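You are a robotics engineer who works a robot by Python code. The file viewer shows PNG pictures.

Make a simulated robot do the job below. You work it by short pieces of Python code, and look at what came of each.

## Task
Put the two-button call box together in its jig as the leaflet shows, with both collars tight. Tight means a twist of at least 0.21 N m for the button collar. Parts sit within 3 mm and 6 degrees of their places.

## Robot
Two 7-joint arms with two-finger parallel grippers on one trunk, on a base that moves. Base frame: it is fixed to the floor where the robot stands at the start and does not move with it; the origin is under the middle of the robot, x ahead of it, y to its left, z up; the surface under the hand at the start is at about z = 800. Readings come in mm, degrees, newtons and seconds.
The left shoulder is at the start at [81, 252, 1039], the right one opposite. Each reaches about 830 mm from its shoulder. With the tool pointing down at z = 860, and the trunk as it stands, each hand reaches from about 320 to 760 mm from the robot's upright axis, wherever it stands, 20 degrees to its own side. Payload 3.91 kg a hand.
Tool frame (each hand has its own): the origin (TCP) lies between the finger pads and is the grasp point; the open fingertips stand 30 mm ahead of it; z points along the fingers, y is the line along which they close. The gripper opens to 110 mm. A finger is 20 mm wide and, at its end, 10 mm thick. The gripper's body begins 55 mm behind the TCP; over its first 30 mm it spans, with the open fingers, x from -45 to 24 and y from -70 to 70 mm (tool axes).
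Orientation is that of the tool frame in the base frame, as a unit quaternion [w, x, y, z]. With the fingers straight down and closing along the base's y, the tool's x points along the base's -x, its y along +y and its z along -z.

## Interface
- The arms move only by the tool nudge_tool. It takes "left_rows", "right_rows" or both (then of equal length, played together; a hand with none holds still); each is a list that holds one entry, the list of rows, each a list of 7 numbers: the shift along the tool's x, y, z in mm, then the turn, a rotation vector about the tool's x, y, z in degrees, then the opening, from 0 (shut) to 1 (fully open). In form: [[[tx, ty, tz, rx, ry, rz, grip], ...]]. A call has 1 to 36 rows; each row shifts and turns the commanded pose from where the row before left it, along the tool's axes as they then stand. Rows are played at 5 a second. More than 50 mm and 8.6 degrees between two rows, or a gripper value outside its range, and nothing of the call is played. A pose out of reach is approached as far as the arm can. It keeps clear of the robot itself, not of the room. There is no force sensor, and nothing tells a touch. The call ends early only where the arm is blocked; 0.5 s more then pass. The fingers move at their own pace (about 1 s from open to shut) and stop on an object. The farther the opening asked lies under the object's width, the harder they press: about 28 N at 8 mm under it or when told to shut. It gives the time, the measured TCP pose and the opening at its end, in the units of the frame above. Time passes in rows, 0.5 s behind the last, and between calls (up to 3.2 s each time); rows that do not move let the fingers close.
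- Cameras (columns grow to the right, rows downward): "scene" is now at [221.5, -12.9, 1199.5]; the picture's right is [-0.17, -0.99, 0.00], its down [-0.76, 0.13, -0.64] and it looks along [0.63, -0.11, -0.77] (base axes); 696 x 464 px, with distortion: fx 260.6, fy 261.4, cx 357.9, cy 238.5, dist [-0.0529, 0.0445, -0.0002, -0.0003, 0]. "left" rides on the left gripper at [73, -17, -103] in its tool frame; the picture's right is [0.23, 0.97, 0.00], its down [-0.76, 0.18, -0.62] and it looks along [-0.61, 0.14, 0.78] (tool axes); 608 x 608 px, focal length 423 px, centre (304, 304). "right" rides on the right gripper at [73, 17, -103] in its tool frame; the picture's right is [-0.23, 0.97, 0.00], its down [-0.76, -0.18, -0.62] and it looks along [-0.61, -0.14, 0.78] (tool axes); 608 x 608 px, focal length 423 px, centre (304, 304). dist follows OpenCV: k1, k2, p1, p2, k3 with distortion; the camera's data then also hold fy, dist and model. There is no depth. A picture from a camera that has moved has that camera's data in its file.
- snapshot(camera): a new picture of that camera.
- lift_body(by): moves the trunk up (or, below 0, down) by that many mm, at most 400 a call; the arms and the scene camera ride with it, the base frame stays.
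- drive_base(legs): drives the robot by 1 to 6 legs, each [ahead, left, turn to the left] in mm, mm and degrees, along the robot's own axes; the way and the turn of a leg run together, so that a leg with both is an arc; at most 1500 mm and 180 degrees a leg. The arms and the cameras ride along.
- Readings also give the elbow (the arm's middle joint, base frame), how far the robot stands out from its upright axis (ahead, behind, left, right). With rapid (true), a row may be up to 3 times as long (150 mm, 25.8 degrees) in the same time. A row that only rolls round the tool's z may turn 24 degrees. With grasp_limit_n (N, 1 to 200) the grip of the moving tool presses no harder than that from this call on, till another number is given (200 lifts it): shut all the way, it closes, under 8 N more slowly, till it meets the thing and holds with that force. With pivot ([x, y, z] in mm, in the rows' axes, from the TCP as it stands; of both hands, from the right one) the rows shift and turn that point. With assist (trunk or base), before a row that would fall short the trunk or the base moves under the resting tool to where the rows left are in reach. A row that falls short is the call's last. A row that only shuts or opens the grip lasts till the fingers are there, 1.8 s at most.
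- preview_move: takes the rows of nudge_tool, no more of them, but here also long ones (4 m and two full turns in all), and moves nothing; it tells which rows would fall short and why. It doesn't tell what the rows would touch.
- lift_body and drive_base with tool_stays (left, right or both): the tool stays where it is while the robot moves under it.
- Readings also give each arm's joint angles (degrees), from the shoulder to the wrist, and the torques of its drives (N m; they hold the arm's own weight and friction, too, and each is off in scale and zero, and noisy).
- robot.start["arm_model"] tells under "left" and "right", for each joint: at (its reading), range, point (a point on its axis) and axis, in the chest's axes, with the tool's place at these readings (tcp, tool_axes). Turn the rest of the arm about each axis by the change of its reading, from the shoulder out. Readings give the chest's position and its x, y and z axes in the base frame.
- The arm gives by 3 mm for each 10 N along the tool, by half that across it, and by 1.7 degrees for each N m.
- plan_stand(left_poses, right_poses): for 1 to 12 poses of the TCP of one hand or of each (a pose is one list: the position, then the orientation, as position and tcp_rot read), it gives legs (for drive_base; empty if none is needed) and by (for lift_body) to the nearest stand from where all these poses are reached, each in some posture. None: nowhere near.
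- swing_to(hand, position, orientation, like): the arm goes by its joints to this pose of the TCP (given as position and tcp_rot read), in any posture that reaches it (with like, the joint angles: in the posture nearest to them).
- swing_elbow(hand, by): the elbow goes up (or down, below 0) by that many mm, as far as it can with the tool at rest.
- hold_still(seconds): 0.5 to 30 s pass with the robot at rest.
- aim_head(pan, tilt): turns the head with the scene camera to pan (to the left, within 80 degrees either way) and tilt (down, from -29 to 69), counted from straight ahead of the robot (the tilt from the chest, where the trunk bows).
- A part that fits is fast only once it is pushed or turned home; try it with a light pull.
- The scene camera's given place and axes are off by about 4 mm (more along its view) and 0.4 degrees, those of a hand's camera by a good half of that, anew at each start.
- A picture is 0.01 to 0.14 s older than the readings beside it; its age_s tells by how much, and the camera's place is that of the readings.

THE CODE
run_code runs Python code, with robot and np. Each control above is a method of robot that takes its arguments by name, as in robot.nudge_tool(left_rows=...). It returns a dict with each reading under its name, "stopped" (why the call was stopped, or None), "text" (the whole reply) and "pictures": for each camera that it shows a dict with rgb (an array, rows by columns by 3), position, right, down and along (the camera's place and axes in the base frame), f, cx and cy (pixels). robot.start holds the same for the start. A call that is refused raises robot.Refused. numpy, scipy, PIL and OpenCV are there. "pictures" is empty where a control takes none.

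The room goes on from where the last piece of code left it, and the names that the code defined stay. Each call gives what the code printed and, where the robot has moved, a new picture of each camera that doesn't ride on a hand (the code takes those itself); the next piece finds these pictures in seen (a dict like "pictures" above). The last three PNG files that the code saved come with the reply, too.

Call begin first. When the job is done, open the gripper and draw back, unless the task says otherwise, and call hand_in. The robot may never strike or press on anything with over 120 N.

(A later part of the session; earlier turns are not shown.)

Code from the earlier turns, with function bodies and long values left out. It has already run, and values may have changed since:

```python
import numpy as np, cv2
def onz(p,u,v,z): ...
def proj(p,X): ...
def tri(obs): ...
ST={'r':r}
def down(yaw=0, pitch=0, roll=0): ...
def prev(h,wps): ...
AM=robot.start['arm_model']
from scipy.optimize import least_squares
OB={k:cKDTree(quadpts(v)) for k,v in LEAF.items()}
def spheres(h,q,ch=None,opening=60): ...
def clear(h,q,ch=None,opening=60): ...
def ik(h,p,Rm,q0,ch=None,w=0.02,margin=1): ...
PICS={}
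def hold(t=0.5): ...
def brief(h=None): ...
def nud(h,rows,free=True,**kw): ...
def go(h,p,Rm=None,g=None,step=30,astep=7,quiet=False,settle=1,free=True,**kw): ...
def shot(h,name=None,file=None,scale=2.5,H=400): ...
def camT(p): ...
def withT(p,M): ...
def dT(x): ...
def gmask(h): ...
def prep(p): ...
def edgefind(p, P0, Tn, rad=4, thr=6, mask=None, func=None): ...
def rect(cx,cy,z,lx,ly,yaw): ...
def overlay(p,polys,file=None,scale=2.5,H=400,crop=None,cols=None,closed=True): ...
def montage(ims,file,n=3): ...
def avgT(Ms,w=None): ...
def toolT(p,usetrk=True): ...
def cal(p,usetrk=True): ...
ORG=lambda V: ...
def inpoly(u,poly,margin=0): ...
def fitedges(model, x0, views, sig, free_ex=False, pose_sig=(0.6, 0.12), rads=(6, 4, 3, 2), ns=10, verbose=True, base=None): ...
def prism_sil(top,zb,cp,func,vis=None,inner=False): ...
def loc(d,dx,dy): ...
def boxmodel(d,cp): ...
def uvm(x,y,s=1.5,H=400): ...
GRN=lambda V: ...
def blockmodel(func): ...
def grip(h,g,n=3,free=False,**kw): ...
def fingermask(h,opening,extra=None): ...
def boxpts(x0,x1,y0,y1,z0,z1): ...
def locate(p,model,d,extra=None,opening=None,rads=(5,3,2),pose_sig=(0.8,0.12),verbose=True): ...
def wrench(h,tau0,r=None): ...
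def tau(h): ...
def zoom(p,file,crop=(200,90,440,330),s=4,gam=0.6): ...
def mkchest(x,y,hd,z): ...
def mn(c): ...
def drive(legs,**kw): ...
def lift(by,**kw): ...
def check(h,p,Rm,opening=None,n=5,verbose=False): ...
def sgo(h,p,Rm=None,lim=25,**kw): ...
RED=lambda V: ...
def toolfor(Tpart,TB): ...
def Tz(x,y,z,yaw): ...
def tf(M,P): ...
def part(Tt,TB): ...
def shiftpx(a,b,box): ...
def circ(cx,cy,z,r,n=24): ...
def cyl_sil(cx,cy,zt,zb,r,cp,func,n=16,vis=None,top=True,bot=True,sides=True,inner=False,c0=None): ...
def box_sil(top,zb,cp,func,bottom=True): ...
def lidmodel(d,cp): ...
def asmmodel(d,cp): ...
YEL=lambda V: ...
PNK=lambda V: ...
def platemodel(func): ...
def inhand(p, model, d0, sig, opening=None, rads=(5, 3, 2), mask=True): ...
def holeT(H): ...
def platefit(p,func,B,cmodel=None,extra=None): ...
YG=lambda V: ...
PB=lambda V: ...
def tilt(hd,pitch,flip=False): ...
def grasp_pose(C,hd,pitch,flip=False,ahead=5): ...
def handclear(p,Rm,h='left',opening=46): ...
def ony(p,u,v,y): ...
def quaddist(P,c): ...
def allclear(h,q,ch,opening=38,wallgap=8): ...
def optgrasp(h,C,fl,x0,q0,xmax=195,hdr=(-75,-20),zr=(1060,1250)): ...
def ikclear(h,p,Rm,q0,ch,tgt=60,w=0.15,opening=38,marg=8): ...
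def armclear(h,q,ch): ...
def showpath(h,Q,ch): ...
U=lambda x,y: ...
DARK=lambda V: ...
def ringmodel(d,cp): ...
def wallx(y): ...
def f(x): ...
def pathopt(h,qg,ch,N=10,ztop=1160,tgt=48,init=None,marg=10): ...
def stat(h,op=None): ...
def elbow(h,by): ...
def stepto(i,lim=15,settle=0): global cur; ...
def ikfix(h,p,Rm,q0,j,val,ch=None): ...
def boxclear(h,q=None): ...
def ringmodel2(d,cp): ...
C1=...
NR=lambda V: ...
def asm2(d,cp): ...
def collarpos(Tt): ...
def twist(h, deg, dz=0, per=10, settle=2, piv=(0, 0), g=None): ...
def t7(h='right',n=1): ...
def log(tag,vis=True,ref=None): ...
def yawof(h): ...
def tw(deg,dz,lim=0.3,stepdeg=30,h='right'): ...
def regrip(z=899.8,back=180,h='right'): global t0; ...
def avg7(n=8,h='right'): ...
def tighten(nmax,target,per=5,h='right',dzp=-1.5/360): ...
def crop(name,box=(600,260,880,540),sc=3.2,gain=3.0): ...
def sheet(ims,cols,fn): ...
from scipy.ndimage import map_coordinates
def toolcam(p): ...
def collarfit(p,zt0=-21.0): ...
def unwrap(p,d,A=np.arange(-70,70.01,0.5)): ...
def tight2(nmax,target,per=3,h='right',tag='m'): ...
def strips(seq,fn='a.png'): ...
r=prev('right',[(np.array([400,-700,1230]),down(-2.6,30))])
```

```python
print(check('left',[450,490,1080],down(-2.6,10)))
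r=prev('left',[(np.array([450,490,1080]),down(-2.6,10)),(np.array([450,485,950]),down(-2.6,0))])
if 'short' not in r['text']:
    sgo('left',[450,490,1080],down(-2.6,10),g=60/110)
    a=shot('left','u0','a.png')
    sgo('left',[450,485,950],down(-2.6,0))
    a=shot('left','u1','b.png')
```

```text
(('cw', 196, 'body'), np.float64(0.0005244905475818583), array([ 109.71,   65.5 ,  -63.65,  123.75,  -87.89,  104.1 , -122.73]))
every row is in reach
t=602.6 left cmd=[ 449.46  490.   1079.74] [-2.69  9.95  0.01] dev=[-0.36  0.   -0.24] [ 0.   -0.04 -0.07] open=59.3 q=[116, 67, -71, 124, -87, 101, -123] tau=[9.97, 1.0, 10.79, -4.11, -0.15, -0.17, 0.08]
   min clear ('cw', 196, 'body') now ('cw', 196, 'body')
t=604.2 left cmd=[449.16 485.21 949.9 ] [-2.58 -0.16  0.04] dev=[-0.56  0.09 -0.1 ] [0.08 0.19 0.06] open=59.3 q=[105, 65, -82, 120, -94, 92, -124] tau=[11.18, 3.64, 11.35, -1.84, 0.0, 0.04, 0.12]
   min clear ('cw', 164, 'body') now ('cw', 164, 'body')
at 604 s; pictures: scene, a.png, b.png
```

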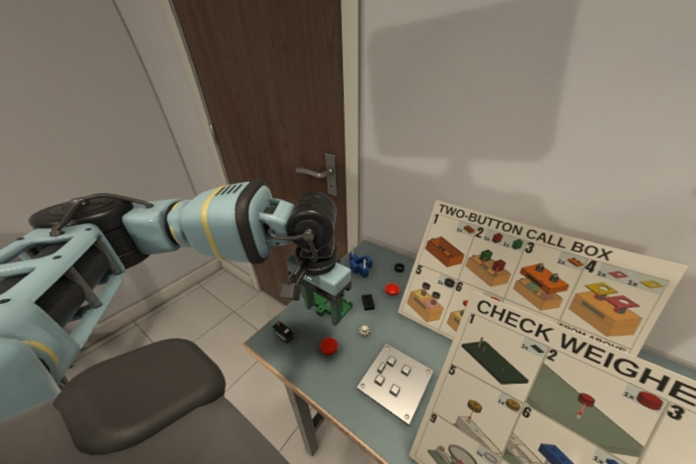

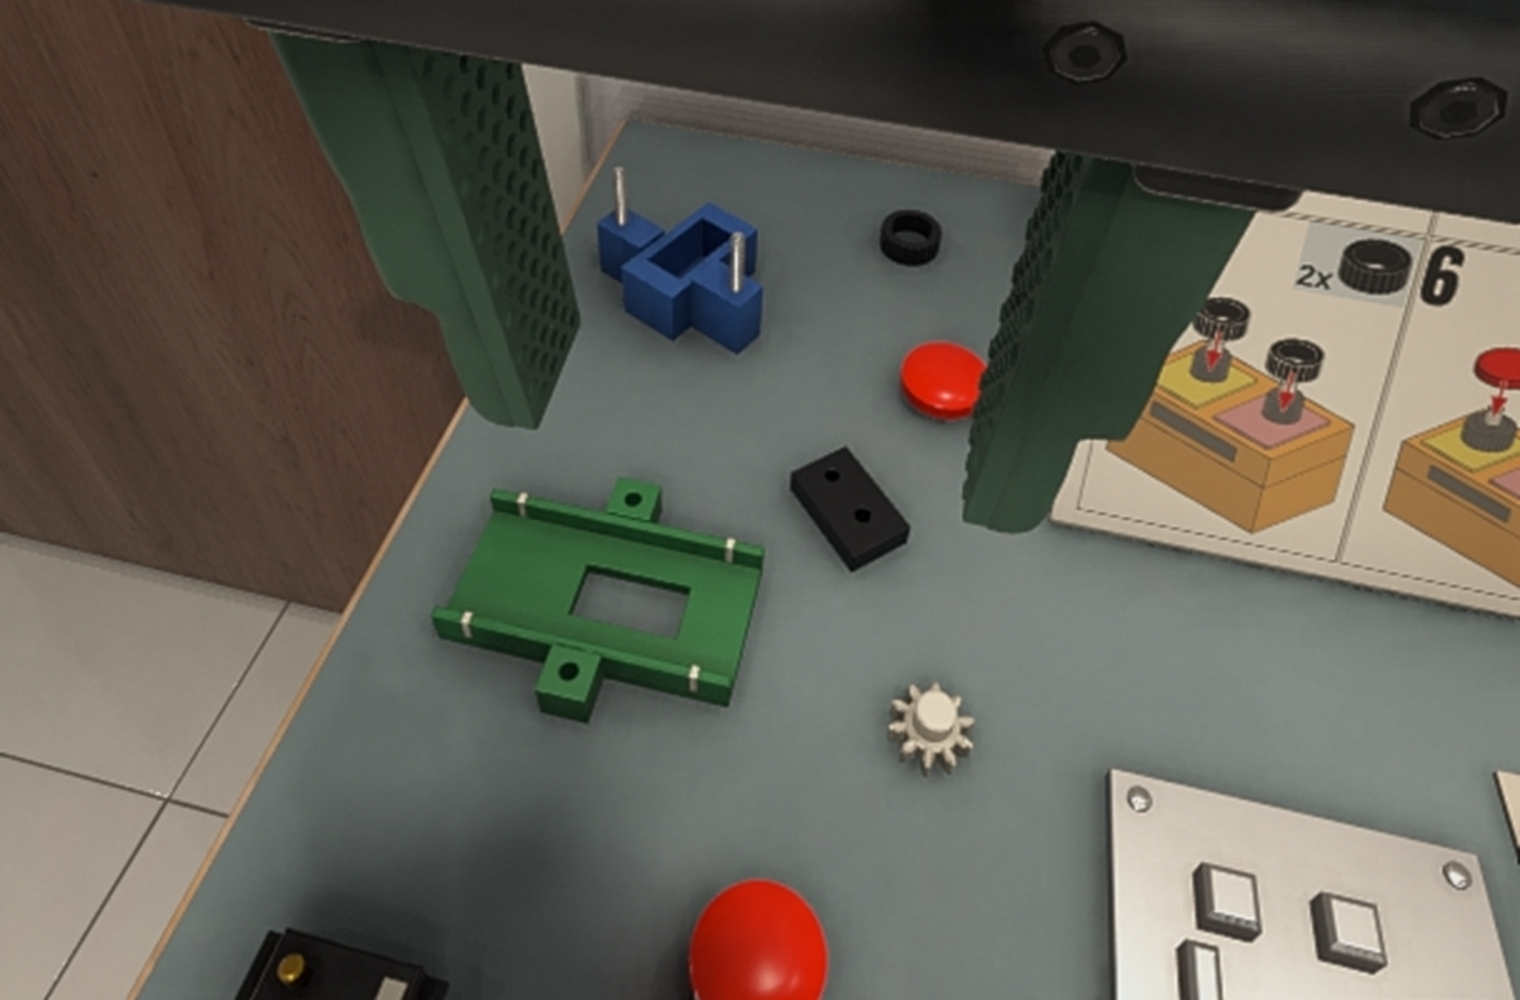

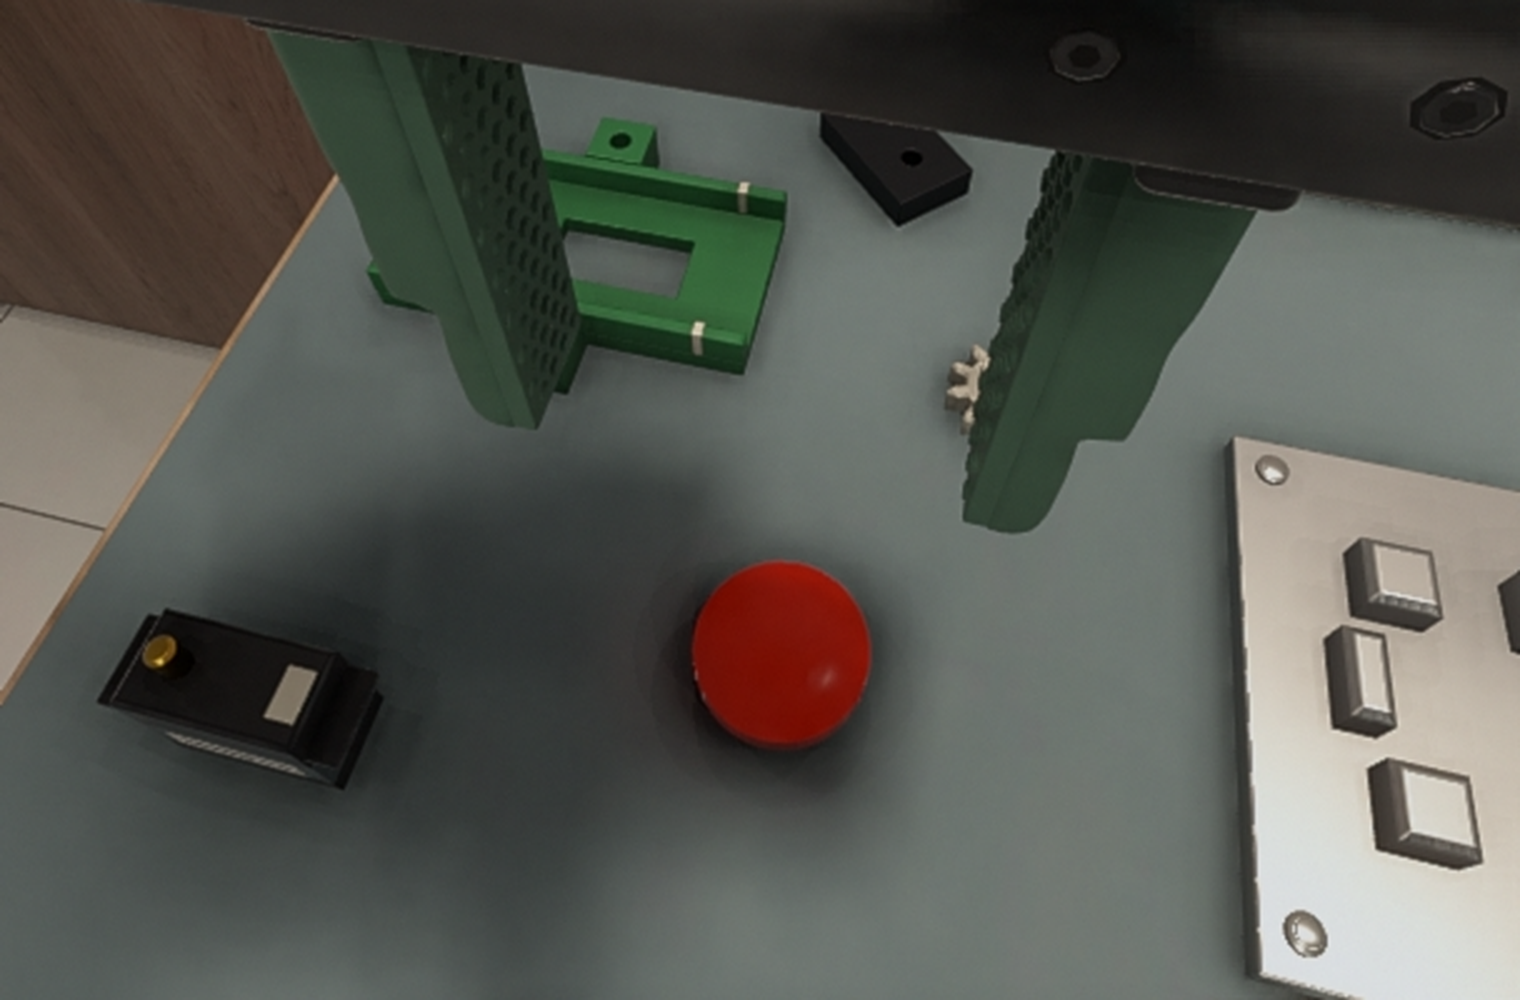

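```python
for P,Rm in (([470,485,885],down(-10,35)),([470,485,885],down(-25,35)),([480,485,885],down(-10,45))):
    print(check('left',P,Rm),handclear(np.array(P),Rm,'left',60)); prev('left',[(np.array(P),Rm)])
print(onz(cal(PICS['u1']),uvm(781,654,2.5),815), onz(cal(PICS['u0']),uvm(943,381,2.5),815), onz(cal(PICS['u0']),uvm(911,230,2.5),812.5))
```

```text
(('table', 106, 'cam'), np.float64(0.0028221856530552167), array([  90.01,   75.03,  -87.74,  133.44, -141.66,   60.18, -115.44])) {'cw': (167, 'body'), 'cb': (164, 'finger'), 'gl': (649, 'finger'), 'wall': (390, 'body'), 'wallf': (371, 'finger'), 'table': (101, 'cam')}
every row is in reach
(('table', 106, 'cam'), np.float64(0.002366461227413963), array([  90.41,   78.38,  -87.64,  130.65, -131.83,   48.89, -136.73])) {'cw': (177, 'body'), 'cb': (172, 'finger'), 'gl': (650, 'finger'), 'wall': (376, 'body'), 'wallf': (363, 'finger'), 'table': (101, 'cam')}
every row is in reach
(('table', 81, 'cam'), np.float64(0.004416049913701647), array([  85.49,   76.21,  -88.22,  134.19, -158.23,   54.76, -106.92])) {'cw': (169, 'body'), 'cb': (154, 'finger'), 'gl': (647, 'finger'), 'wall': (393, 'body'), 'wallf': (358, 'finger'), 'table': (76, 'cam')}
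every row is in reach
Traceback (most recent call last):
  File "code115", line 3, in <module>
    print(onz(cal(PICS['u1']),uvm(781,654,2.5),815), onz(cal(PICS['u0']),uvm(943,381,2.5),815), onz(cal(PICS['u0']),uvm(911,230,2.5),812.5))
          ~~~^^^^^^^^^^^^^^^^^^^^^^^^^^^^^^^^^^^^^^
TypeError: onz() missing 1 required positional argument: 'z'
at 604 s; pictures: scene
```

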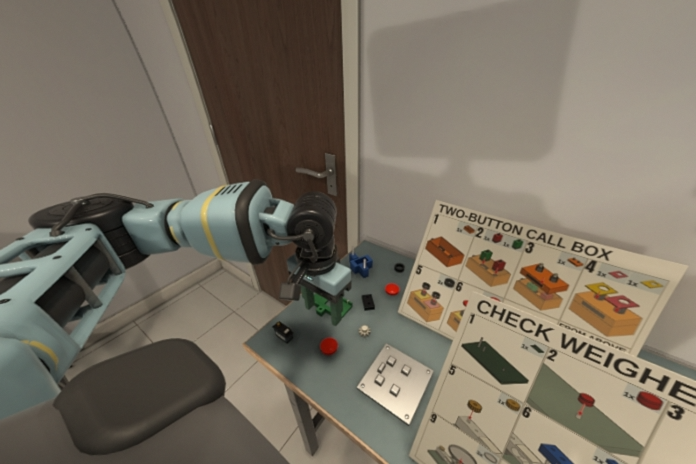

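```python
print(onz(cal(PICS['u1']),*uvm(781,654,2.5),815), onz(cal(PICS['u0']),*uvm(943,381,2.5),815), onz(cal(PICS['u0']),*uvm(911,230,2.5),812.5))
sgo('left',[465,485,930],down(-10,42))
sgo('left',[465,485,885],down(-10,42))
a=shot('left','u2','a.png')
```

```text
[446.48 480.31 815.  ] [677.24 437.09 815.  ] [779.48 457.91 812.5 ]
t=606.1 left cmd=[465.64 484.88 930.24] [-9.92 42.1  -0.02] dev=[ 1.06 -0.18  0.56] [-0.06 -0.15  0.19] open=59.3 q=[91, 79, -84, 140, -145, 60, -112] tau=[7.41, 6.67, 9.42, 0.46, -0.87, -0.27, 0.24]
   min clear ('table', 134, 'cam') now ('table', 134, 'cam')
t=607.2 left cmd=[465.23 484.53 885.1 ] [-9.91 42.05 -0.07] dev=[ 0.37 -1.23  0.3 ] [-0.03 -0.16  0.22] open=59.3 q=[85, 77, -87, 136, -155, 57, -108] tau=[8.27, 6.7, 9.9, 0.87, -0.62, -0.15, 0.07]
   min clear ('table', 89, 'cam') now ('table', 89, 'cam')
at 607 s; pictures: scene, a.png
```

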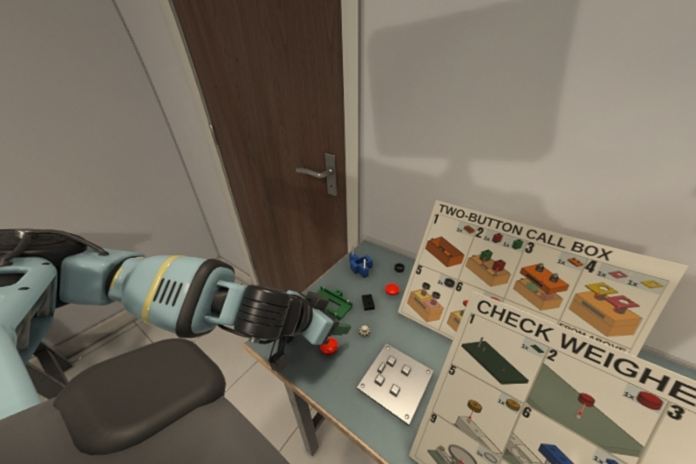

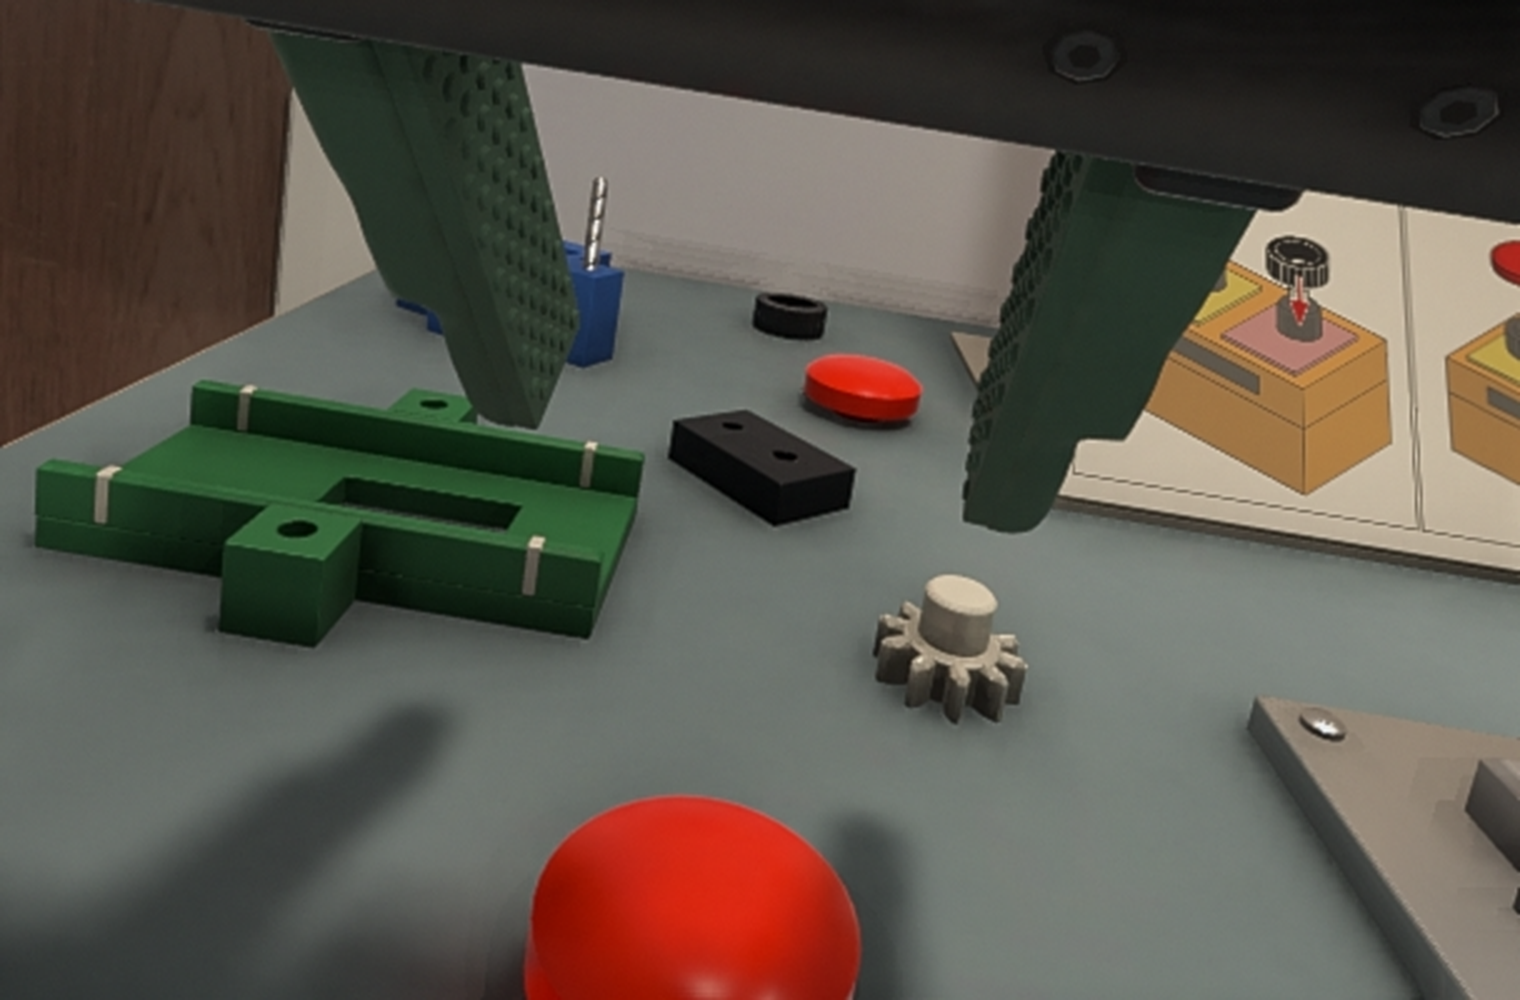

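```python
P,Rm=np.array([610,470,885]),down(-15,42)
print(check('left',P,Rm),handclear(P,Rm,'left',60))
sgo('left',P,Rm)
a=shot('left','u3','a.png')
```

```text
(('cb', 51, 'finger'), np.float64(0.0019884497083318443), array([  93.56,   60.42,  -85.9 ,  106.99, -135.88,   47.63, -129.78])) {'cw': (180, 'body'), 'cb': (51, 'finger'), 'gl': (620, 'body'), 'wall': (254, 'body'), 'wallf': (225, 'finger'), 'table': (84, 'cam')}
t=608.8 left cmd=[609.68 470.24 885.06] [-14.99  41.96   0.01] dev=[-1.18  0.76  0.84] [ 0.    0.23 -0.05] open=59.3 q=[93, 60, -86, 107, -136, 47, -130] tau=[12.04, 5.52, 12.13, -0.62, -0.61, -0.54, 0.17]
   min clear ('cb', 51, 'finger') now ('cb', 53, 'finger')
at 609 s; pictures: scene, a.png
```

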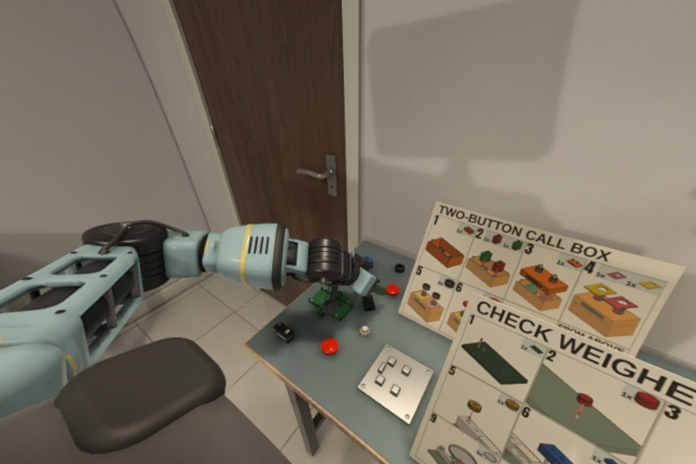

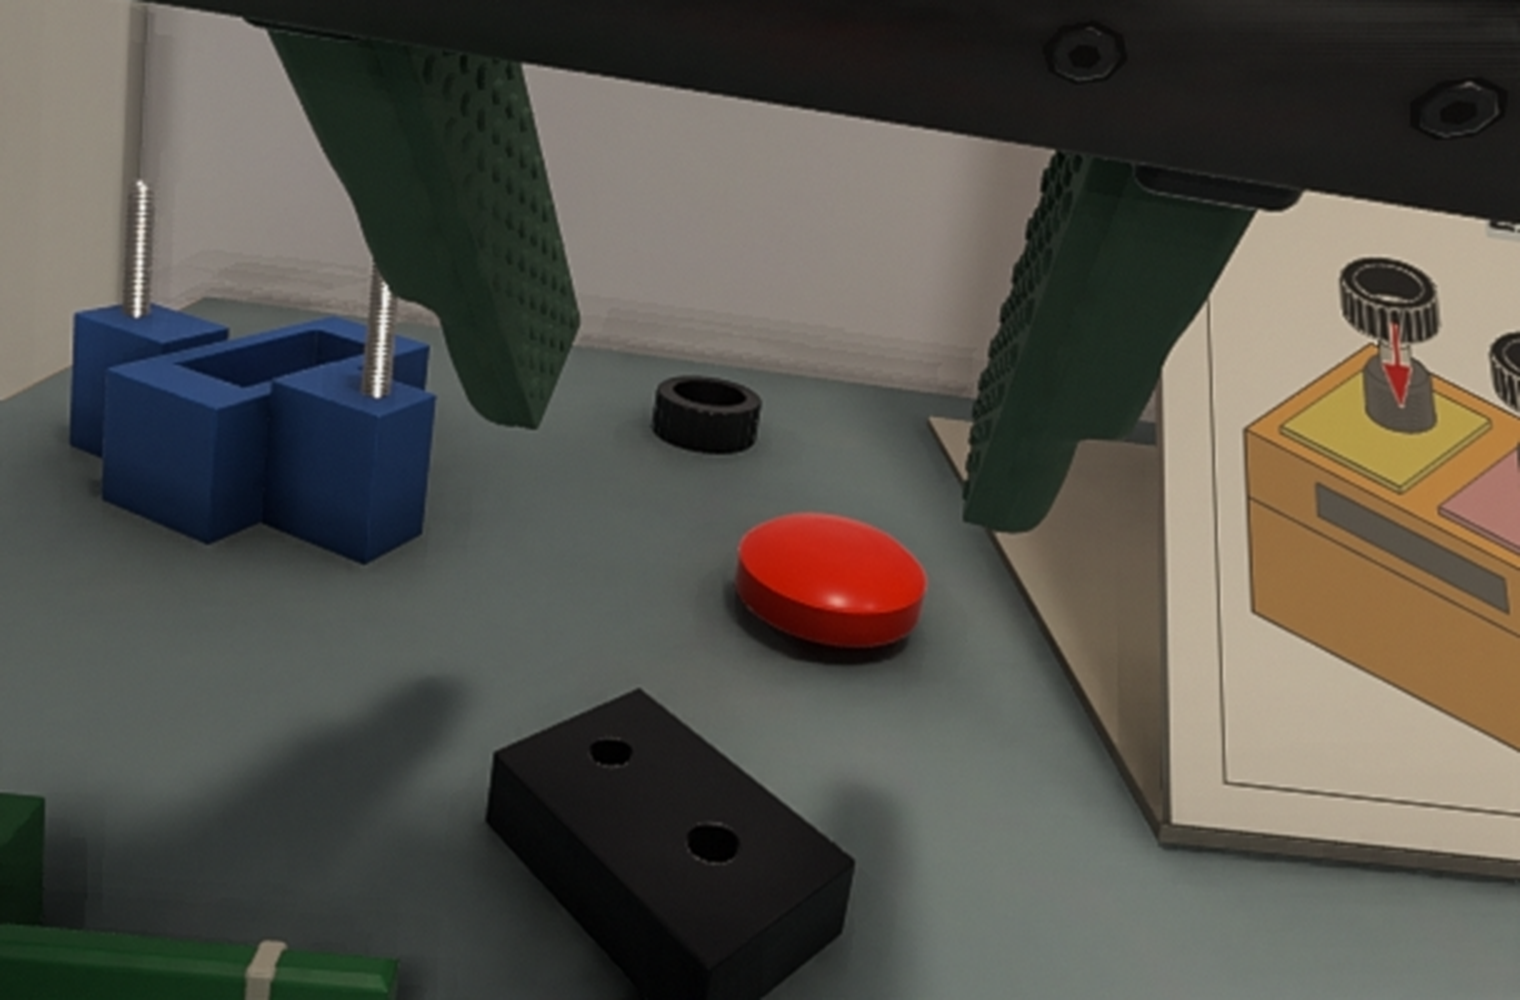

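```python
from scipy.spatial import ConvexHull
def redness(p):
    a=p['rgb'].astype(float);return a[...,0]-0.5*(a[...,1]+a[...,2])
def redcontour(c,X,rad_mm=32,fm=None):
    # subpixel outline of the red blob near the world point X
    u=proj(c,[X])[0];d=np.linalg.norm(np.array(X)-c['position']);rp=rad_mm*c['f']/d*1.3
    Rn=redness(c);a=c['rgb'].astype(float);m=(Rn>25)&(a[...,0]>2.0*a[...,1])
    n,lab=cv2.connectedComponents(m.astype(np.uint8));yy,xx=np.mgrid[:608,:608];near=np.hypot(xx-u[0],yy-u[1])<rp*0.5
    ids=lab[near&m]
    if not len(ids): return np.zeros((0,2))
    k=np.bincount(ids).argmax();cn=max(cv2.findContours((lab==k).astype(np.uint8),cv2.RETR_EXTERNAL,cv2.CHAIN_APPROX_NONE)[0],key=len)[:,0].astype(float)
    from scipy.ndimage import gaussian_filter1d
    sm=gaussian_filter1d(cn,3,axis=0,mode='wrap');t=np.roll(sm,-1,0)-np.roll(sm,1,0);nn=np.c_[t[:,1],-t[:,0]];nn/=np.linalg.norm(nn,axis=1)[:,None]+1e-9
    if np.mean(np.sum(nn*(sm-sm.mean(0)),1))<0: nn=-nn
    s=np.arange(-3,3.01,0.25);out=[]
    for P,N in zip(sm[::2],nn[::2]):
        Q=P+s[:,None]*N
        if Q.min()<1 or Q.max()>606: continue
        if fm is not None and fm[int(round(Q[-1,1])),int(round(Q[-1,0]))]: continue
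        v=map_coordinates(Rn,[Q[:,1],Q[:,0]],order=1);hi,lo=v[:3].mean(),v[-3:].mean()
        if hi-lo<15: continue
        j=np.where(v<(hi+lo)/2)[0]
        if len(j)==0 or j[0]==0: continue
        j=j[0];f=(v[j-1]-(hi+lo)/2)/(v[j-1]-v[j]);out.append(Q[j-1]+(Q[j]-Q[j-1])*f)
    return np.array(out).reshape(-1,2)
def cappts(r,hr,hd,n=72):
    # rim bottom at z=0
    a=np.linspace(0,2*np.pi,n,endpoint=False);prof=[(r,0),(r,hr)]+[(r*s,hr+hd*(1-s*s)) for s in np.linspace(0.93,0.05,12)]
    return np.array([[rr*np.cos(t),rr*np.sin(t),z] for rr,z in prof for t in a])
def hulldist(U,Q):
    H=ConvexHull(U).equations;return (Q@H[:,:2].T+H[:,2]).max(1)
obs=[]
for nm,which in (('u0',0),('u2',0),('u3',0),('u0',1),('u1',1),('u2',1)):
    c=cal(PICS[nm]);X=[(677,437,815),(446,480,815)][which];Q=redcontour(c,X,fm=fingermask('left',59.3));obs.append((c,which,Q));print(nm,which,len(Q))
def f(x):
    out=[]
    for i,(c,w,Q) in enumerate(obs):
        P=cappts(*x[5:8])+[x[2*w],x[2*w+1],x[4]];out.append(hulldist(proj(c,P+x[8+3*i:11+3*i]),Q)/0.5*0.5)
    return np.r_[np.concatenate(out),x[8:]/0.6]
s=least_squares(f,np.r_[677,437,446,480,805,20,8,6,np.zeros(18)],loss='soft_l1',diff_step=None);print(s.x[:8],np.median(abs(s.fun)),s.x[8:].reshape(-1,3))
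CAP=dict(r=s.x[5],hr=s.x[6],hd=s.x[7],zb=s.x[4]);CA=s.x[:2].copy();CB=s.x[2:4].copy()
c=cal(PICS['u3']);print('leaf corner',onz(c,*uvm(1162,840,2.5),800),onz(c,*uvm(930,419,2.5),802))
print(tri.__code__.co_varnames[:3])
dA,*_=fitedges(ringmodel2,{**C1,'cx':779.5,'cy':458},[PICS['u0'],PICS['u2'],PICS['u3']],{'cx':5,'cy':5,'zt':1,'zb':1,'r':0.2,'ri':0.2})
```

```text
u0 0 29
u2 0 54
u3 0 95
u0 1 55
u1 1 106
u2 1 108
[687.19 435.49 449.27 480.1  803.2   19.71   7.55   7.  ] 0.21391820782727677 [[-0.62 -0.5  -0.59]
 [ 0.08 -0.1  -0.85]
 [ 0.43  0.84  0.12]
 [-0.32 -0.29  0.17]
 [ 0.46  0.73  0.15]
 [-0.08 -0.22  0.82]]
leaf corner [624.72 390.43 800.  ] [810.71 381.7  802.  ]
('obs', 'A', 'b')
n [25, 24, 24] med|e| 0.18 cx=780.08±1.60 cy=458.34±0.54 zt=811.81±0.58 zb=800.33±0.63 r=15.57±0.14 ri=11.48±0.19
at 609 s; pictures: none, as the robot has not moved
```

```python
c=cal(PICS['u3'])
print('black block top',[onz(c,*uvm(*u,2.5),813).round() for u in ((494,753),(640,689),(854,861),(707,966))],'bottom',onz(c,*uvm(486,820,2.5),800))
print('blue',[onz(c,*uvm(*u,2.5),800).round() for u in ((365,562),(424,532),(208,542))], tri([(cal(PICS['u0']),*uvm(738,234,2.5)),(cal(PICS['u2']),*uvm(601,178,2.5))]) if 0 else '')
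rg=np.array(AM['left']['range']);print(rg.T)
def capgrasp(C,hd,pitch,flip=False,zc=807,depth=7,gap=2.0):
    # the rim's middle lies on the finger's centre line; the lowest tip corner is gap above the table
    Rm=tilt(hd,pitch,flip);s,cn=np.sin(np.radians(pitch)),np.cos(np.radians(pitch))
    u=np.array([np.cos(np.radians(hd)),np.sin(np.radians(hd)),0]);ztip=800+gap+10*s
    tip=np.array([C[0],C[1],ztip])+u*depth*s
    return tip-Rm.apply([0,0,30]),Rm
q0=np.array(ST['r']['left_joint angles'])
for hd in (-20,-30,-40,-50,-60):
    for pt in (20,28,35):
        P,Rm=capgrasp(CA,hd,pt);q,e=ik('left',P,Rm,q0);hc=handclear(P,Rm,'left',52)
        print(hd,pt,'cb',hc['cb'],'tab',hc['table'],q.round(),round(e,1))
print('collar')
for hd in (-10,-20,-30,-40):
    for pt in (15,20,28):
        P,Rm=grasp_pose(np.array([780,458.3,800]),hd,pt);q,e=ik('left',P,Rm,q0);hc=handclear(P,Rm,'left',46)
        print(hd,pt,'cb',hc['cb'],'wall',hc['wall'],hc['wallf'],q.round(),round(e,1))
```

```text
black block top [array([617., 497., 813.]), array([634., 477., 813.]), array([601., 448., 813.]), array([584., 468., 813.])] bottom [619.58 496.94 800.  ]
blue [array([689., 532., 800.]), array([704., 524., 800.]), array([691., 564., 800.])] 
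[[ -66.  -23. -147.    2. -164. -115. -172.]
 [ 170.  147.  147.  144.  164.  115.  172.]]
-20 20 cb (1, 'body') tab (79, 'body') [  95.   37.  -83.   70. -109.   61. -162.] 0.0
-20 28 cb (13, 'body') tab (65, 'cam') [  94.   42.  -86.   77. -114.   52. -156.] 0.0
-20 35 cb (14, 'finger') tab (48, 'cam') [  94.   45.  -88.   82. -121.   44. -149.] 0.0
-30 20 cb (9, 'body') tab (79, 'body') [ 110.   37. -109.   70.  -90.   48. -171.] 6.9
-30 28 cb (18, 'finger') tab (65, 'cam') [  99.   42.  -94.   75. -102.   46. -171.] 0.1
-30 35 cb (18, 'finger') tab (48, 'cam') [  92.   45.  -85.   79. -110.   42. -169.] 0.0
-40 20 cb (16, 'body') tab (79, 'body') [ 116.   37. -120.   77.  -90.   41. -171.] 38.4
-40 28 cb (21, 'finger') tab (65, 'cam') [ 117.   39. -124.   79.  -90.   30. -171.] 30.3
-40 35 cb (22, 'finger') tab (48, 'cam') [ 118.   41. -128.   81.  -90.   20. -171.] 24.0
-50 20 cb (23, 'body') tab (79, 'body') [ 122.   35. -133.   82.  -90.   32. -171.] 68.1
-50 28 cb (25, 'finger') tab (65, 'cam') [ 124.   36. -137.   84.  -90.   20. -171.] 61.2
-50 35 cb (25, 'finger') tab (48, 'cam') [ 125.   37. -142.   85.  -90.   10. -171.] 55.6
-60 20 cb (27, 'finger') tab (79, 'body') [ 129.   30. -146.   86.  -91.   20. -171.] 94.4
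-60 28 cb (27, 'finger') tab (65, 'cam') [ 128.   33. -146.   87.  -94.   12. -171.] 88.7
-60 35 cb (27, 'finger') tab (48, 'cam') [ 126.   36. -146.   87.  -96.    4. -171.] 84.3
collar
-10 15 cb (23, 'body') wall (58, 'body') (73, 'finger') [ 103.   19.  -98.   32.  -90.   58. -171.] 27.5
-10 20 cb (19, 'body') wall (67, 'body') (73, 'finger') [ 103.   20.  -98.   33.  -90.   54. -171.] 14.9
-10 28 cb (15, 'body') wall (80, 'body') (73, 'finger') [  95.   24.  -76.   39. -110.   52. -170.] 0.0
-20 15 cb (25, 'body') wall (50, 'body') (68, 'finger') [ 106.   24. -103.   44.  -90.   55. -171.] 48.4
-20 20 cb (24, 'body') wall (58, 'body') (68, 'finger') [ 106.   26. -103.   46.  -90.   50. -171.] 37.9
-20 28 cb (24, 'body') wall (71, 'body') (68, 'finger') [ 105.   28. -105.   49.  -90.   41. -171.] 22.8
-30 15 cb (31, 'body') wall (41, 'body') (63, 'finger') [ 109.   27. -110.   53.  -90.   50. -171.] 73.6
-30 20 cb (29, 'body') wall (49, 'body') (63, 'finger') [ 109.   29. -111.   55.  -90.   45. -171.] 65.0
-30 28 cb (29, 'body') wall (61, 'body') (63, 'finger') [ 109.   31. -113.   58.  -90.   36. -171.] 52.6
-40 15 cb (31, 'body') wall (34, 'body') (59, 'finger') [ 113.   29. -119.   61.  -90.   44. -171.] 100.4
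-40 20 cb (32, 'body') wall (41, 'body') (59, 'finger') [ 114.   30. -120.   62.  -90.   38. -171.] 93.3
-40 28 cb (37, 'body') wall (51, 'body') (59, 'finger') [ 114.   32. -122.   65.  -90.   29. -171.] 83.1
at 609 s; pictures: none, as the robot has not moved
```

```python
qf=q0.copy();qf[6]+=180
for hd in (-30,-40,-50,-60,-70):
    for pt in (20,28,35,45):
        P,Rm=capgrasp(CA,hd,pt,True);q,e=ik('left',P,Rm,qf);hc=handclear(P,Rm,'left',52)
        print(hd,pt,'cb',hc['cb'],'tab',hc['table'],q.round(),round(e,1),mn(clear('left',q,opening=52)))
print('collar')
for hd in (-20,-30,-45,-60):
    for pt in (20,28,35):
        P,Rm=grasp_pose(np.array([780,458.3,800]),hd,pt,True);q,e=ik('left',P,Rm,qf);hc=handclear(P,Rm,'left',46)
        print(hd,pt,'cb',hc['cb'],'wall',hc['wall'],hc['wallf'],q.round(),round(e,1))
print('base variants, camera under')
for (bx,by,bh) in ((12,200,-25),(60,300,-25),(120,200,-2.6),(160,200,-2.6),(100,200,-20)):
    ch=mkchest(bx,by,bh,1165)
    for nm,(P,Rm) in (('cap-40/30',capgrasp(CA,-40,30)),('cap-50/30',capgrasp(CA,-50,30)),('col-20/20',grasp_pose(np.array([780,458.3,800]),-20,20)),('col-35/25',grasp_pose(np.array([780,458.3,800]),-35,25))):
        q,e=ik('left',P,Rm,q0,ch);print((bx,by,bh),nm,q.round(),round(e,1),mn(clear('left',q,ch,52)))
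```

```text
-30 20 cb (16, 'finger') tab (72, 'body') [  94.   37.  -81.   68. -105.   61.    4.] 0.0 ('cb', 16, 'finger')
-30 28 cb (18, 'finger') tab (64, 'body') [  93.   42.  -83.   75. -107.   51.    7.] 0.0 ('cb', 18, 'finger')
-30 35 cb (18, 'finger') tab (56, 'body') [  92.   45.  -85.   79. -110.   42.   11.] 0.0 ('cb', 18, 'finger')
-30 45 cb (19, 'finger') tab (42, 'body') [  92.   49.  -91.   83. -117.   27.   19.] 0.0 ('cb', 19, 'finger')
-40 20 cb (14, 'cam') tab (72, 'body') [  93.   37.  -79.   65. -101.   62.  -10.] 0.0 ('cb', 14, 'cam')
-40 28 cb (21, 'finger') tab (64, 'body') [  91.   41.  -79.   71. -100.   53.  -10.] 0.0 ('cb', 21, 'finger')
-40 35 cb (22, 'finger') tab (56, 'body') [  89.   45.  -78.   75. -100.   44.  -11.] 0.0 ('cb', 22, 'finger')
-40 45 cb (24, 'finger') tab (42, 'body') [ 84.  48. -77.  78. -97.  32. -14.] 0.0 ('cb', 23, 'finger')
-50 20 cb (7, 'cam') tab (72, 'body') [ 93.  36. -76.  62. -98.  64. -25.] 0.0 ('cb', 7, 'cam')
-50 28 cb (25, 'finger') tab (64, 'body') [ 89.  40. -74.  66. -95.  57. -27.] 0.0 ('cb', 25, 'finger')
-50 35 cb (25, 'finger') tab (56, 'body') [ 85.  43. -70.  69. -92.  50. -30.] 0.0 ('cb', 25, 'finger')
-50 45 cb (25, 'finger') tab (42, 'body') [ 78.  45. -63.  71. -88.  43. -38.] 0.0 ('cb', 25, 'finger')
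-60 20 cb (1, 'cam') tab (72, 'body') [ 92.  34. -73.  57. -95.  67. -39.] 0.0 ('cb', 1, 'cam')
-60 28 cb (23, 'cam') tab (64, 'body') [ 88.  37. -69.  60. -92.  62. -43.] 0.0 ('cb', 23, 'cam')
-60 35 cb (27, 'finger') tab (56, 'body') [ 84.  39. -64.  62. -88.  58. -47.] 0.0 ('cb', 27, 'finger')
-60 45 cb (28, 'finger') tab (42, 'body') [ 77.  40. -55.  63. -83.  54. -56.] 0.0 ('cb', 28, 'finger')
-70 20 cb (-4, 'cam') tab (72, 'body') [ 92.  31. -70.  51. -94.  71. -53.] 0.0 ('cb', -4, 'cam')
-70 28 cb (19, 'cam') tab (64, 'body') [ 88.  34. -65.  53. -89.  68. -57.] 0.0 ('cb', 19, 'cam')
-70 35 cb (31, 'finger') tab (56, 'body') [ 84.  35. -60.  53. -86.  66. -63.] 0.0 ('cb', 31, 'finger')
-70 45 cb (31, 'finger') tab (42, 'body') [ 79.  35. -50.  52. -80.  65. -71.] 0.0 ('cb', 31, 'finger')
collar
-20 20 cb (25, 'body') wall (18, 'cam') (68, 'finger') [  99.   11.  -70.   11. -103.   59.  -20.] 5.8
-20 28 cb (25, 'body') wall (40, 'cam') (68, 'finger') [  94.   23.  -72.   35. -105.   53.   -8.] 0.1
-20 35 cb (26, 'body') wall (59, 'cam') (68, 'finger') [  92.   29.  -75.   46. -106.   45.   -1.] 0.0
-30 20 cb (31, 'body') wall (17, 'cam') (63, 'finger') [100.  12. -74.  11. -95.  60. -32.] 10.9
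-30 28 cb (35, 'body') wall (37, 'cam') (63, 'finger') [  94.   20.  -65.   27. -101.   55.  -27.] 0.1
-30 35 cb (39, 'body') wall (55, 'cam') (64, 'finger') [ 91.  27. -67.  40. -99.  48. -23.] 0.1
-45 20 cb (44, 'body') wall (18, 'cam') (57, 'finger') [101.  13. -84.  11. -80.  62. -50.] 21.6
-45 28 cb (50, 'body') wall (34, 'cam') (57, 'finger') [ 99.  15. -75.  11. -80.  58. -55.] 9.7
-45 35 cb (54, 'body') wall (49, 'cam') (57, 'finger') [ 95.  16. -55.  12. -92.  57. -61.] 1.4
-60 20 cb (57, 'body') wall (21, 'cam') (52, 'finger') [101.  14. -89.  11. -72.  65. -66.] 35.0
-60 28 cb (65, 'body') wall (33, 'cam') (52, 'finger') [100.  16. -87.  11. -65.  62. -72.] 28.5
-60 35 cb (73, 'body') wall (44, 'cam') (52, 'finger') [ 99.  17. -92.  11. -51.  60. -78.] 24.8
base variants, camera under
(12, 200, -25) cap-40/30 [ 137.   76. -146.   97.  -95.   25. -171.] 7.1 ('cb', 18, 'finger')
(12, 200, -25) cap-50/30 [ 136.   75. -146.  100. -102.   24. -171.] 39.7 ('cb', 7, 'finger')
(12, 200, -25) col-20/20 [  90.   64.  -79.   67.  -99.   56. -171.] 0.0 ('cb', 24, 'body')
(12, 200, -25) col-35/25 [ 120.   67. -127.   79.  -90.   34. -171.] 39.9 ('cb', 5, 'body')
(60, 300, -25) cap-40/30 [  91.   75.  -90.  110. -120.   43. -149.] 0.0 ('cb', 21, 'finger')
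(60, 300, -25) cap-50/30 [  91.   75.  -90.  107. -110.   40. -167.] 0.0 ('cb', 25, 'finger')
(60, 300, -25) col-20/20 [  93.   62.  -85.   84. -110.   58. -147.] 0.0 ('cb', 24, 'body')
(60, 300, -25) col-35/25 [  91.   65.  -84.   85. -105.   50. -166.] 0.0 ('cb', 31, 'body')
(120, 200, -2.6) cap-40/30 [  93.   58.  -90.  102. -111.   46. -168.] 0.0 ('cb', 21, 'finger')
(120, 200, -2.6) cap-50/30 [ 132.   45. -146.  101.  -92.   15. -171.] 13.7 ('cb', 20, 'finger')
(120, 200, -2.6) col-20/20 [  96.   42.  -84.   75. -108.   61. -162.] 0.0 ('cb', 24, 'body')
(120, 200, -2.6) col-35/25 [ 116.   43. -119.   80.  -90.   37. -171.] 17.0 ('cb', 20, 'body')
(160, 200, -2.6) cap-40/30 [  93.   63.  -92.  111. -117.   45. -161.] 0.0 ('cb', 21, 'finger')
(160, 200, -2.6) cap-50/30 [ 130.   53. -140.  108.  -98.   21. -171.] 0.2 ('cb', 25, 'finger')
(160, 200, -2.6) col-20/20 [  96.   48.  -87.   87. -111.   60. -154.] 0.0 ('cb', 24, 'body')
(160, 200, -2.6) col-35/25 [ 113.   49. -113.   87.  -95.   40. -171.] 0.2 ('cb', 31, 'body')
(100, 200, -20) cap-40/30 [  89.   83.  -91.  112. -113.   37. -163.] 0.0 ('cb', 21, 'finger')
(100, 200, -20) cap-50/30 [ 137.   78. -146.  111. -105.   27. -171.] 13.2 ('cb', 19, 'finger')
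(100, 200, -20) col-20/20 [  92.   69.  -85.   89. -107.   55. -155.] 0.0 ('cb', 24, 'body')
(100, 200, -20) col-35/25 [ 127.   68. -133.   90.  -90.   33. -171.] 6.6 ('cb', 27, 'body')
at 609 s; pictures: none, as the robot has not moved
```

```python
c0,c2,c3=cal(PICS['u0']),cal(PICS['u2']),cal(PICS['u3'])
U=lambda c,x,y:(c,*uvm(x,y,2.5))
print('near pin top',tri([U(c0,738,235),U(c2,601,180)]))
print('near pin foot',tri([U(c0,739,290),U(c2,592,267),U(c3,375,394)]))
print('far pin top',tri([U(c0,619,170),U(c3,141,183)]))
print('far pin foot',tri([U(c0,622,221),U(c3,136,316)]))
print('corner',tri([U(c0,739,352),U(c3,365,562),U(c2,584,365)]))
print([onz(c0,*uvm(*u,2.5),830).round() for u in ((598,222),(623,263),(675,292),(739,310),(762,287),(757,227),(710,203),(620,205))])
print('gear',tri([U(c0,936,712),U(c2,961,593)]))
print('tray',[onz(c0,*uvm(*u,2.5),815).round() for u in ((492,490),(765,548),(730,688),(434,610),(618,477),(661,482))])
```

```text
near pin top (array([701.07, 535.2 , 862.21]), [0.22908603078222375, 0.2957113331310765])
near pin foot (array([696.67, 534.08, 832.77]), [0.5608695880987361, 0.7130485600175283, 2.25792862086472])
far pin top (array([732.43, 598.39, 863.62]), [0.13998096754839562, 0.330339429026592])
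far pin foot (array([732.47, 598.37, 832.12]), [0.01219937343485837, 0.029547964212303882])
corner (array([689.04, 531.59, 799.65]), [0.3715391047612918, 1.7334539041243546, 0.5450507176956347])
[array([732., 610., 830.]), array([706., 591., 830.]), array([692., 562., 830.]), array([687., 532., 830.]), array([704., 524., 830.]), array([745., 534., 830.]), array([758., 560., 830.]), array([746., 603., 830.])]
gear (array([527.33, 433.3 , 817.47]), [0.37991899637179505, 0.6499637022247765])
tray [array([583., 611., 815.]), array([579., 500., 815.]), array([523., 503., 815.]), array([531., 613., 815.]), array([599., 564., 815.]), array([600., 546., 815.])]
at 609 s; pictures: none, as the robot has not moved
```

```python
from scipy.spatial import cKDTree
def prism(poly,z0,z1,st=3):
    poly=np.array(poly,float);out=[]
    for i in range(len(poly)):
        a,b=poly[i],poly[(i+1)%len(poly)]
        for t in np.linspace(0,1,int(np.linalg.norm(b-a)/st)+2):
            for z in np.linspace(z0,z1,int((z1-z0)/st)+2): out.append([*(a+(b-a)*t),z])
    lo,hi=poly.min(0),poly.max(0);cnt=poly.astype(np.float32)
    for x in np.arange(lo[0],hi[0],st):
        for y in np.arange(lo[1],hi[1],st):
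            if cv2.pointPolygonTest(cnt,(float(x),float(y)),False)>0: out.append([x,y,z1])
    return np.array(out)
def post(x,y,r,z0,z1): return prism([(x+r*np.cos(a),y+r*np.sin(a)) for a in np.linspace(0,6.28,9)[:-1]],z0,z1)
SM={'blue':np.r_[prism([(732,610),(705,592),(691,563),(686,531),(704,523),(746,533),(759,560),(746,604)],800,834),post(699,534.5,3.5,830,865),post(732.5,598.4,3.5,830,865)],
    'blk':prism([(619,498),(635,477),(601,447),(583,468)],800,814),'gear':post(527,433,15,800,819),'tray':prism([(584,612),(601,565),(601,545),(580,499),(522,502),(505,560),(530,614)],800,817),
    'capA':post(*CA,20,800,818),'capB':post(*CB,20,800,818),'colA':post(780,458.3,16,800,813),
    'cbbase':prism([(624,391),(811,383),(806,300),(620,300)],800,803)}
OB['blue']=cKDTree(SM['blue'])
def handboxes(op):
    B=[('body',(-45,24),(-70,70),(-125,-55))]
    for s in (1,-1):
        for z,t,w in (((8,30),10,10),((-20,8),19,10),((-55,-20),26,12)):
            y=sorted((s*op/2,s*(op/2+t)));B.append(('finger',(-w,w),tuple(y),z))
    return B
def hclear(p,Rm,h='left',op=52,skip=()):
    out={}
    clouds={**{k:v for k,v in SM.items() if k not in skip},'cb':OB['cb'].data,'cw':OB['cw'].data}
    for k,X in clouds.items():
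        L=Rm.inv().apply(X-p);best=(999,'')
        for nm,bx,by,bz in handboxes(op):
            lo=np.array([bx[0],by[0],bz[0]]);hi=np.array([bx[1],by[1],bz[1]]);d=np.linalg.norm(np.maximum(0,np.maximum(lo-L,L-hi)),axis=1).min()
            if d<best[0]: best=(d,nm)
        for nm,cc,r in (('cam',(85,-20 if h=='left' else 20,-118),32),('wrist',(0,0,-150),44),('wrist',(0,0,-190),52)):
            d=np.linalg.norm(L-cc,axis=1).min()-r
            if d<best[0]: best=(d,nm)
        if best[0]<60: out[k]=(int(round(best[0])),best[1])
    return out
for flip in (True,False):
  for hd in (-30,-45,-60,-75,-90):
    for pt in (12,20,28,35):
        P,Rm=capgrasp(CA,hd,pt,flip);hc=hclear(P,Rm,op=52,skip=('capA',));m=min(v[0] for v in hc.values())
        if m>=14: print(flip,hd,pt,m,hc)
print('collar')
for flip in (True,False):
  for hd in (-5,-20,-35,-50):
    for pt in (12,20,28,35):
        P,Rm=grasp_pose(np.array([780,458.3,800]),hd,pt,flip);hc=hclear(P,Rm,op=44,skip=('colA','capA'));w=handclear(P,Rm)['wall'];m=min([v[0] for v in hc.values()]+[w[0]])
        if m>=12: print(flip,hd,pt,m,hc,w)
```

```text
False -45 20 14 {'blue': (17, 'body'), 'blk': (53, 'finger'), 'colA': (43, 'finger'), 'cbbase': (14, 'finger'), 'cb': (14, 'body')}
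False -60 20 19 {'blue': (30, 'body'), 'blk': (43, 'finger'), 'colA': (40, 'finger'), 'cbbase': (19, 'finger'), 'cb': (22, 'finger')}
False -60 28 19 {'blue': (19, 'body'), 'blk': (40, 'finger'), 'tray': (48, 'cam'), 'colA': (41, 'finger'), 'cbbase': (20, 'finger'), 'cb': (23, 'finger')}
False -75 12 17 {'blue': (52, 'body'), 'blk': (35, 'finger'), 'colA': (37, 'finger'), 'cbbase': (26, 'finger'), 'cb': (17, 'body')}
False -75 20 26 {'blue': (42, 'body'), 'blk': (34, 'finger'), 'colA': (38, 'finger'), 'cbbase': (26, 'finger'), 'cb': (30, 'body')}
False -75 28 26 {'blue': (30, 'body'), 'blk': (32, 'finger'), 'tray': (54, 'cam'), 'colA': (38, 'finger'), 'cbbase': (26, 'finger'), 'cb': (33, 'finger')}
False -75 35 20 {'blue': (20, 'body'), 'blk': (29, 'finger'), 'tray': (38, 'cam'), 'colA': (38, 'finger'), 'cbbase': (27, 'finger'), 'cb': (32, 'finger')}
False -90 12 21 {'blue': (41, 'cam'), 'blk': (28, 'finger'), 'colA': (35, 'finger'), 'cbbase': (35, 'finger'), 'cb': (21, 'body')}
False -90 20 26 {'blue': (32, 'cam'), 'blk': (26, 'finger'), 'colA': (34, 'finger'), 'cbbase': (34, 'finger'), 'cb': (33, 'body')}
False -90 28 25 {'blue': (27, 'cam'), 'blk': (25, 'finger'), 'colA': (34, 'finger'), 'cbbase': (35, 'finger'), 'cb': (38, 'finger')}
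False -90 35 23 {'blue': (24, 'cam'), 'blk': (23, 'finger'), 'tray': (57, 'body'), 'colA': (33, 'finger'), 'cbbase': (35, 'finger'), 'cb': (37, 'finger')}
collar
True -20 20 18 {'blue': (30, 'body'), 'cbbase': (40, 'finger'), 'cb': (21, 'body')} (18, 'cam')
True -20 28 18 {'blue': (18, 'body'), 'cbbase': (41, 'finger'), 'cb': (23, 'body')} (40, 'cam')
True -35 20 17 {'blue': (36, 'body'), 'cbbase': (41, 'finger'), 'cb': (31, 'body')} (17, 'cam')
True -35 28 25 {'blue': (25, 'body'), 'cbbase': (41, 'finger'), 'cb': (37, 'body')} (36, 'cam')
True -35 35 13 {'blue': (13, 'body'), 'cbbase': (41, 'finger'), 'cb': (41, 'body')} (53, 'cam')
True -50 20 18 {'blue': (37, 'body'), 'cbbase': (44, 'finger'), 'cb': (43, 'body')} (18, 'cam')
True -50 28 25 {'blue': (25, 'body'), 'cbbase': (44, 'finger'), 'cb': (50, 'body')} (34, 'cam')
True -50 35 13 {'blue': (13, 'body'), 'blk': (54, 'body'), 'cbbase': (44, 'finger'), 'cb': (54, 'body')} (47, 'cam')
False -5 12 12 {'blue': (35, 'finger'), 'cbbase': (39, 'finger'), 'cb': (12, 'body')} (58, 'body')
False -20 12 22 {'blue': (42, 'finger'), 'cbbase': (40, 'finger'), 'cb': (22, 'body')} (45, 'body')
False -20 20 21 {'blue': (36, 'finger'), 'cbbase': (40, 'finger'), 'cb': (21, 'body')} (58, 'body')
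False -20 28 20 {'blue': (31, 'finger'), 'blk': (52, 'cam'), 'cbbase': (41, 'finger'), 'cb': (20, 'body')} (71, 'body')
False -20 35 22 {'blue': (26, 'finger'), 'blk': (35, 'cam'), 'tray': (49, 'cam'), 'cbbase': (41, 'finger'), 'cb': (22, 'body')} (82, 'body')
False -35 12 26 {'blue': (42, 'cam'), 'cbbase': (41, 'finger'), 'cb': (26, 'body')} (33, 'body')
False -35 20 25 {'blue': (30, 'cam'), 'cbbase': (41, 'finger'), 'cb': (25, 'body')} (45, 'body')
False -35 28 23 {'blue': (23, 'cam'), 'cbbase': (41, 'finger'), 'cb': (30, 'body')} (56, 'body')
False -35 35 21 {'blue': (21, 'cam'), 'blk': (45, 'cam'), 'tray': (47, 'cam'), 'cbbase': (41, 'finger'), 'cb': (35, 'body')} (66, 'body')
False -50 12 24 {'blue': (34, 'cam'), 'cbbase': (44, 'finger'), 'cb': (24, 'body')} (24, 'body')
False -50 20 21 {'blue': (21, 'cam'), 'cbbase': (44, 'finger'), 'cb': (33, 'body')} (33, 'body')
at 609 s; pictures: none, as the robot has not moved
```

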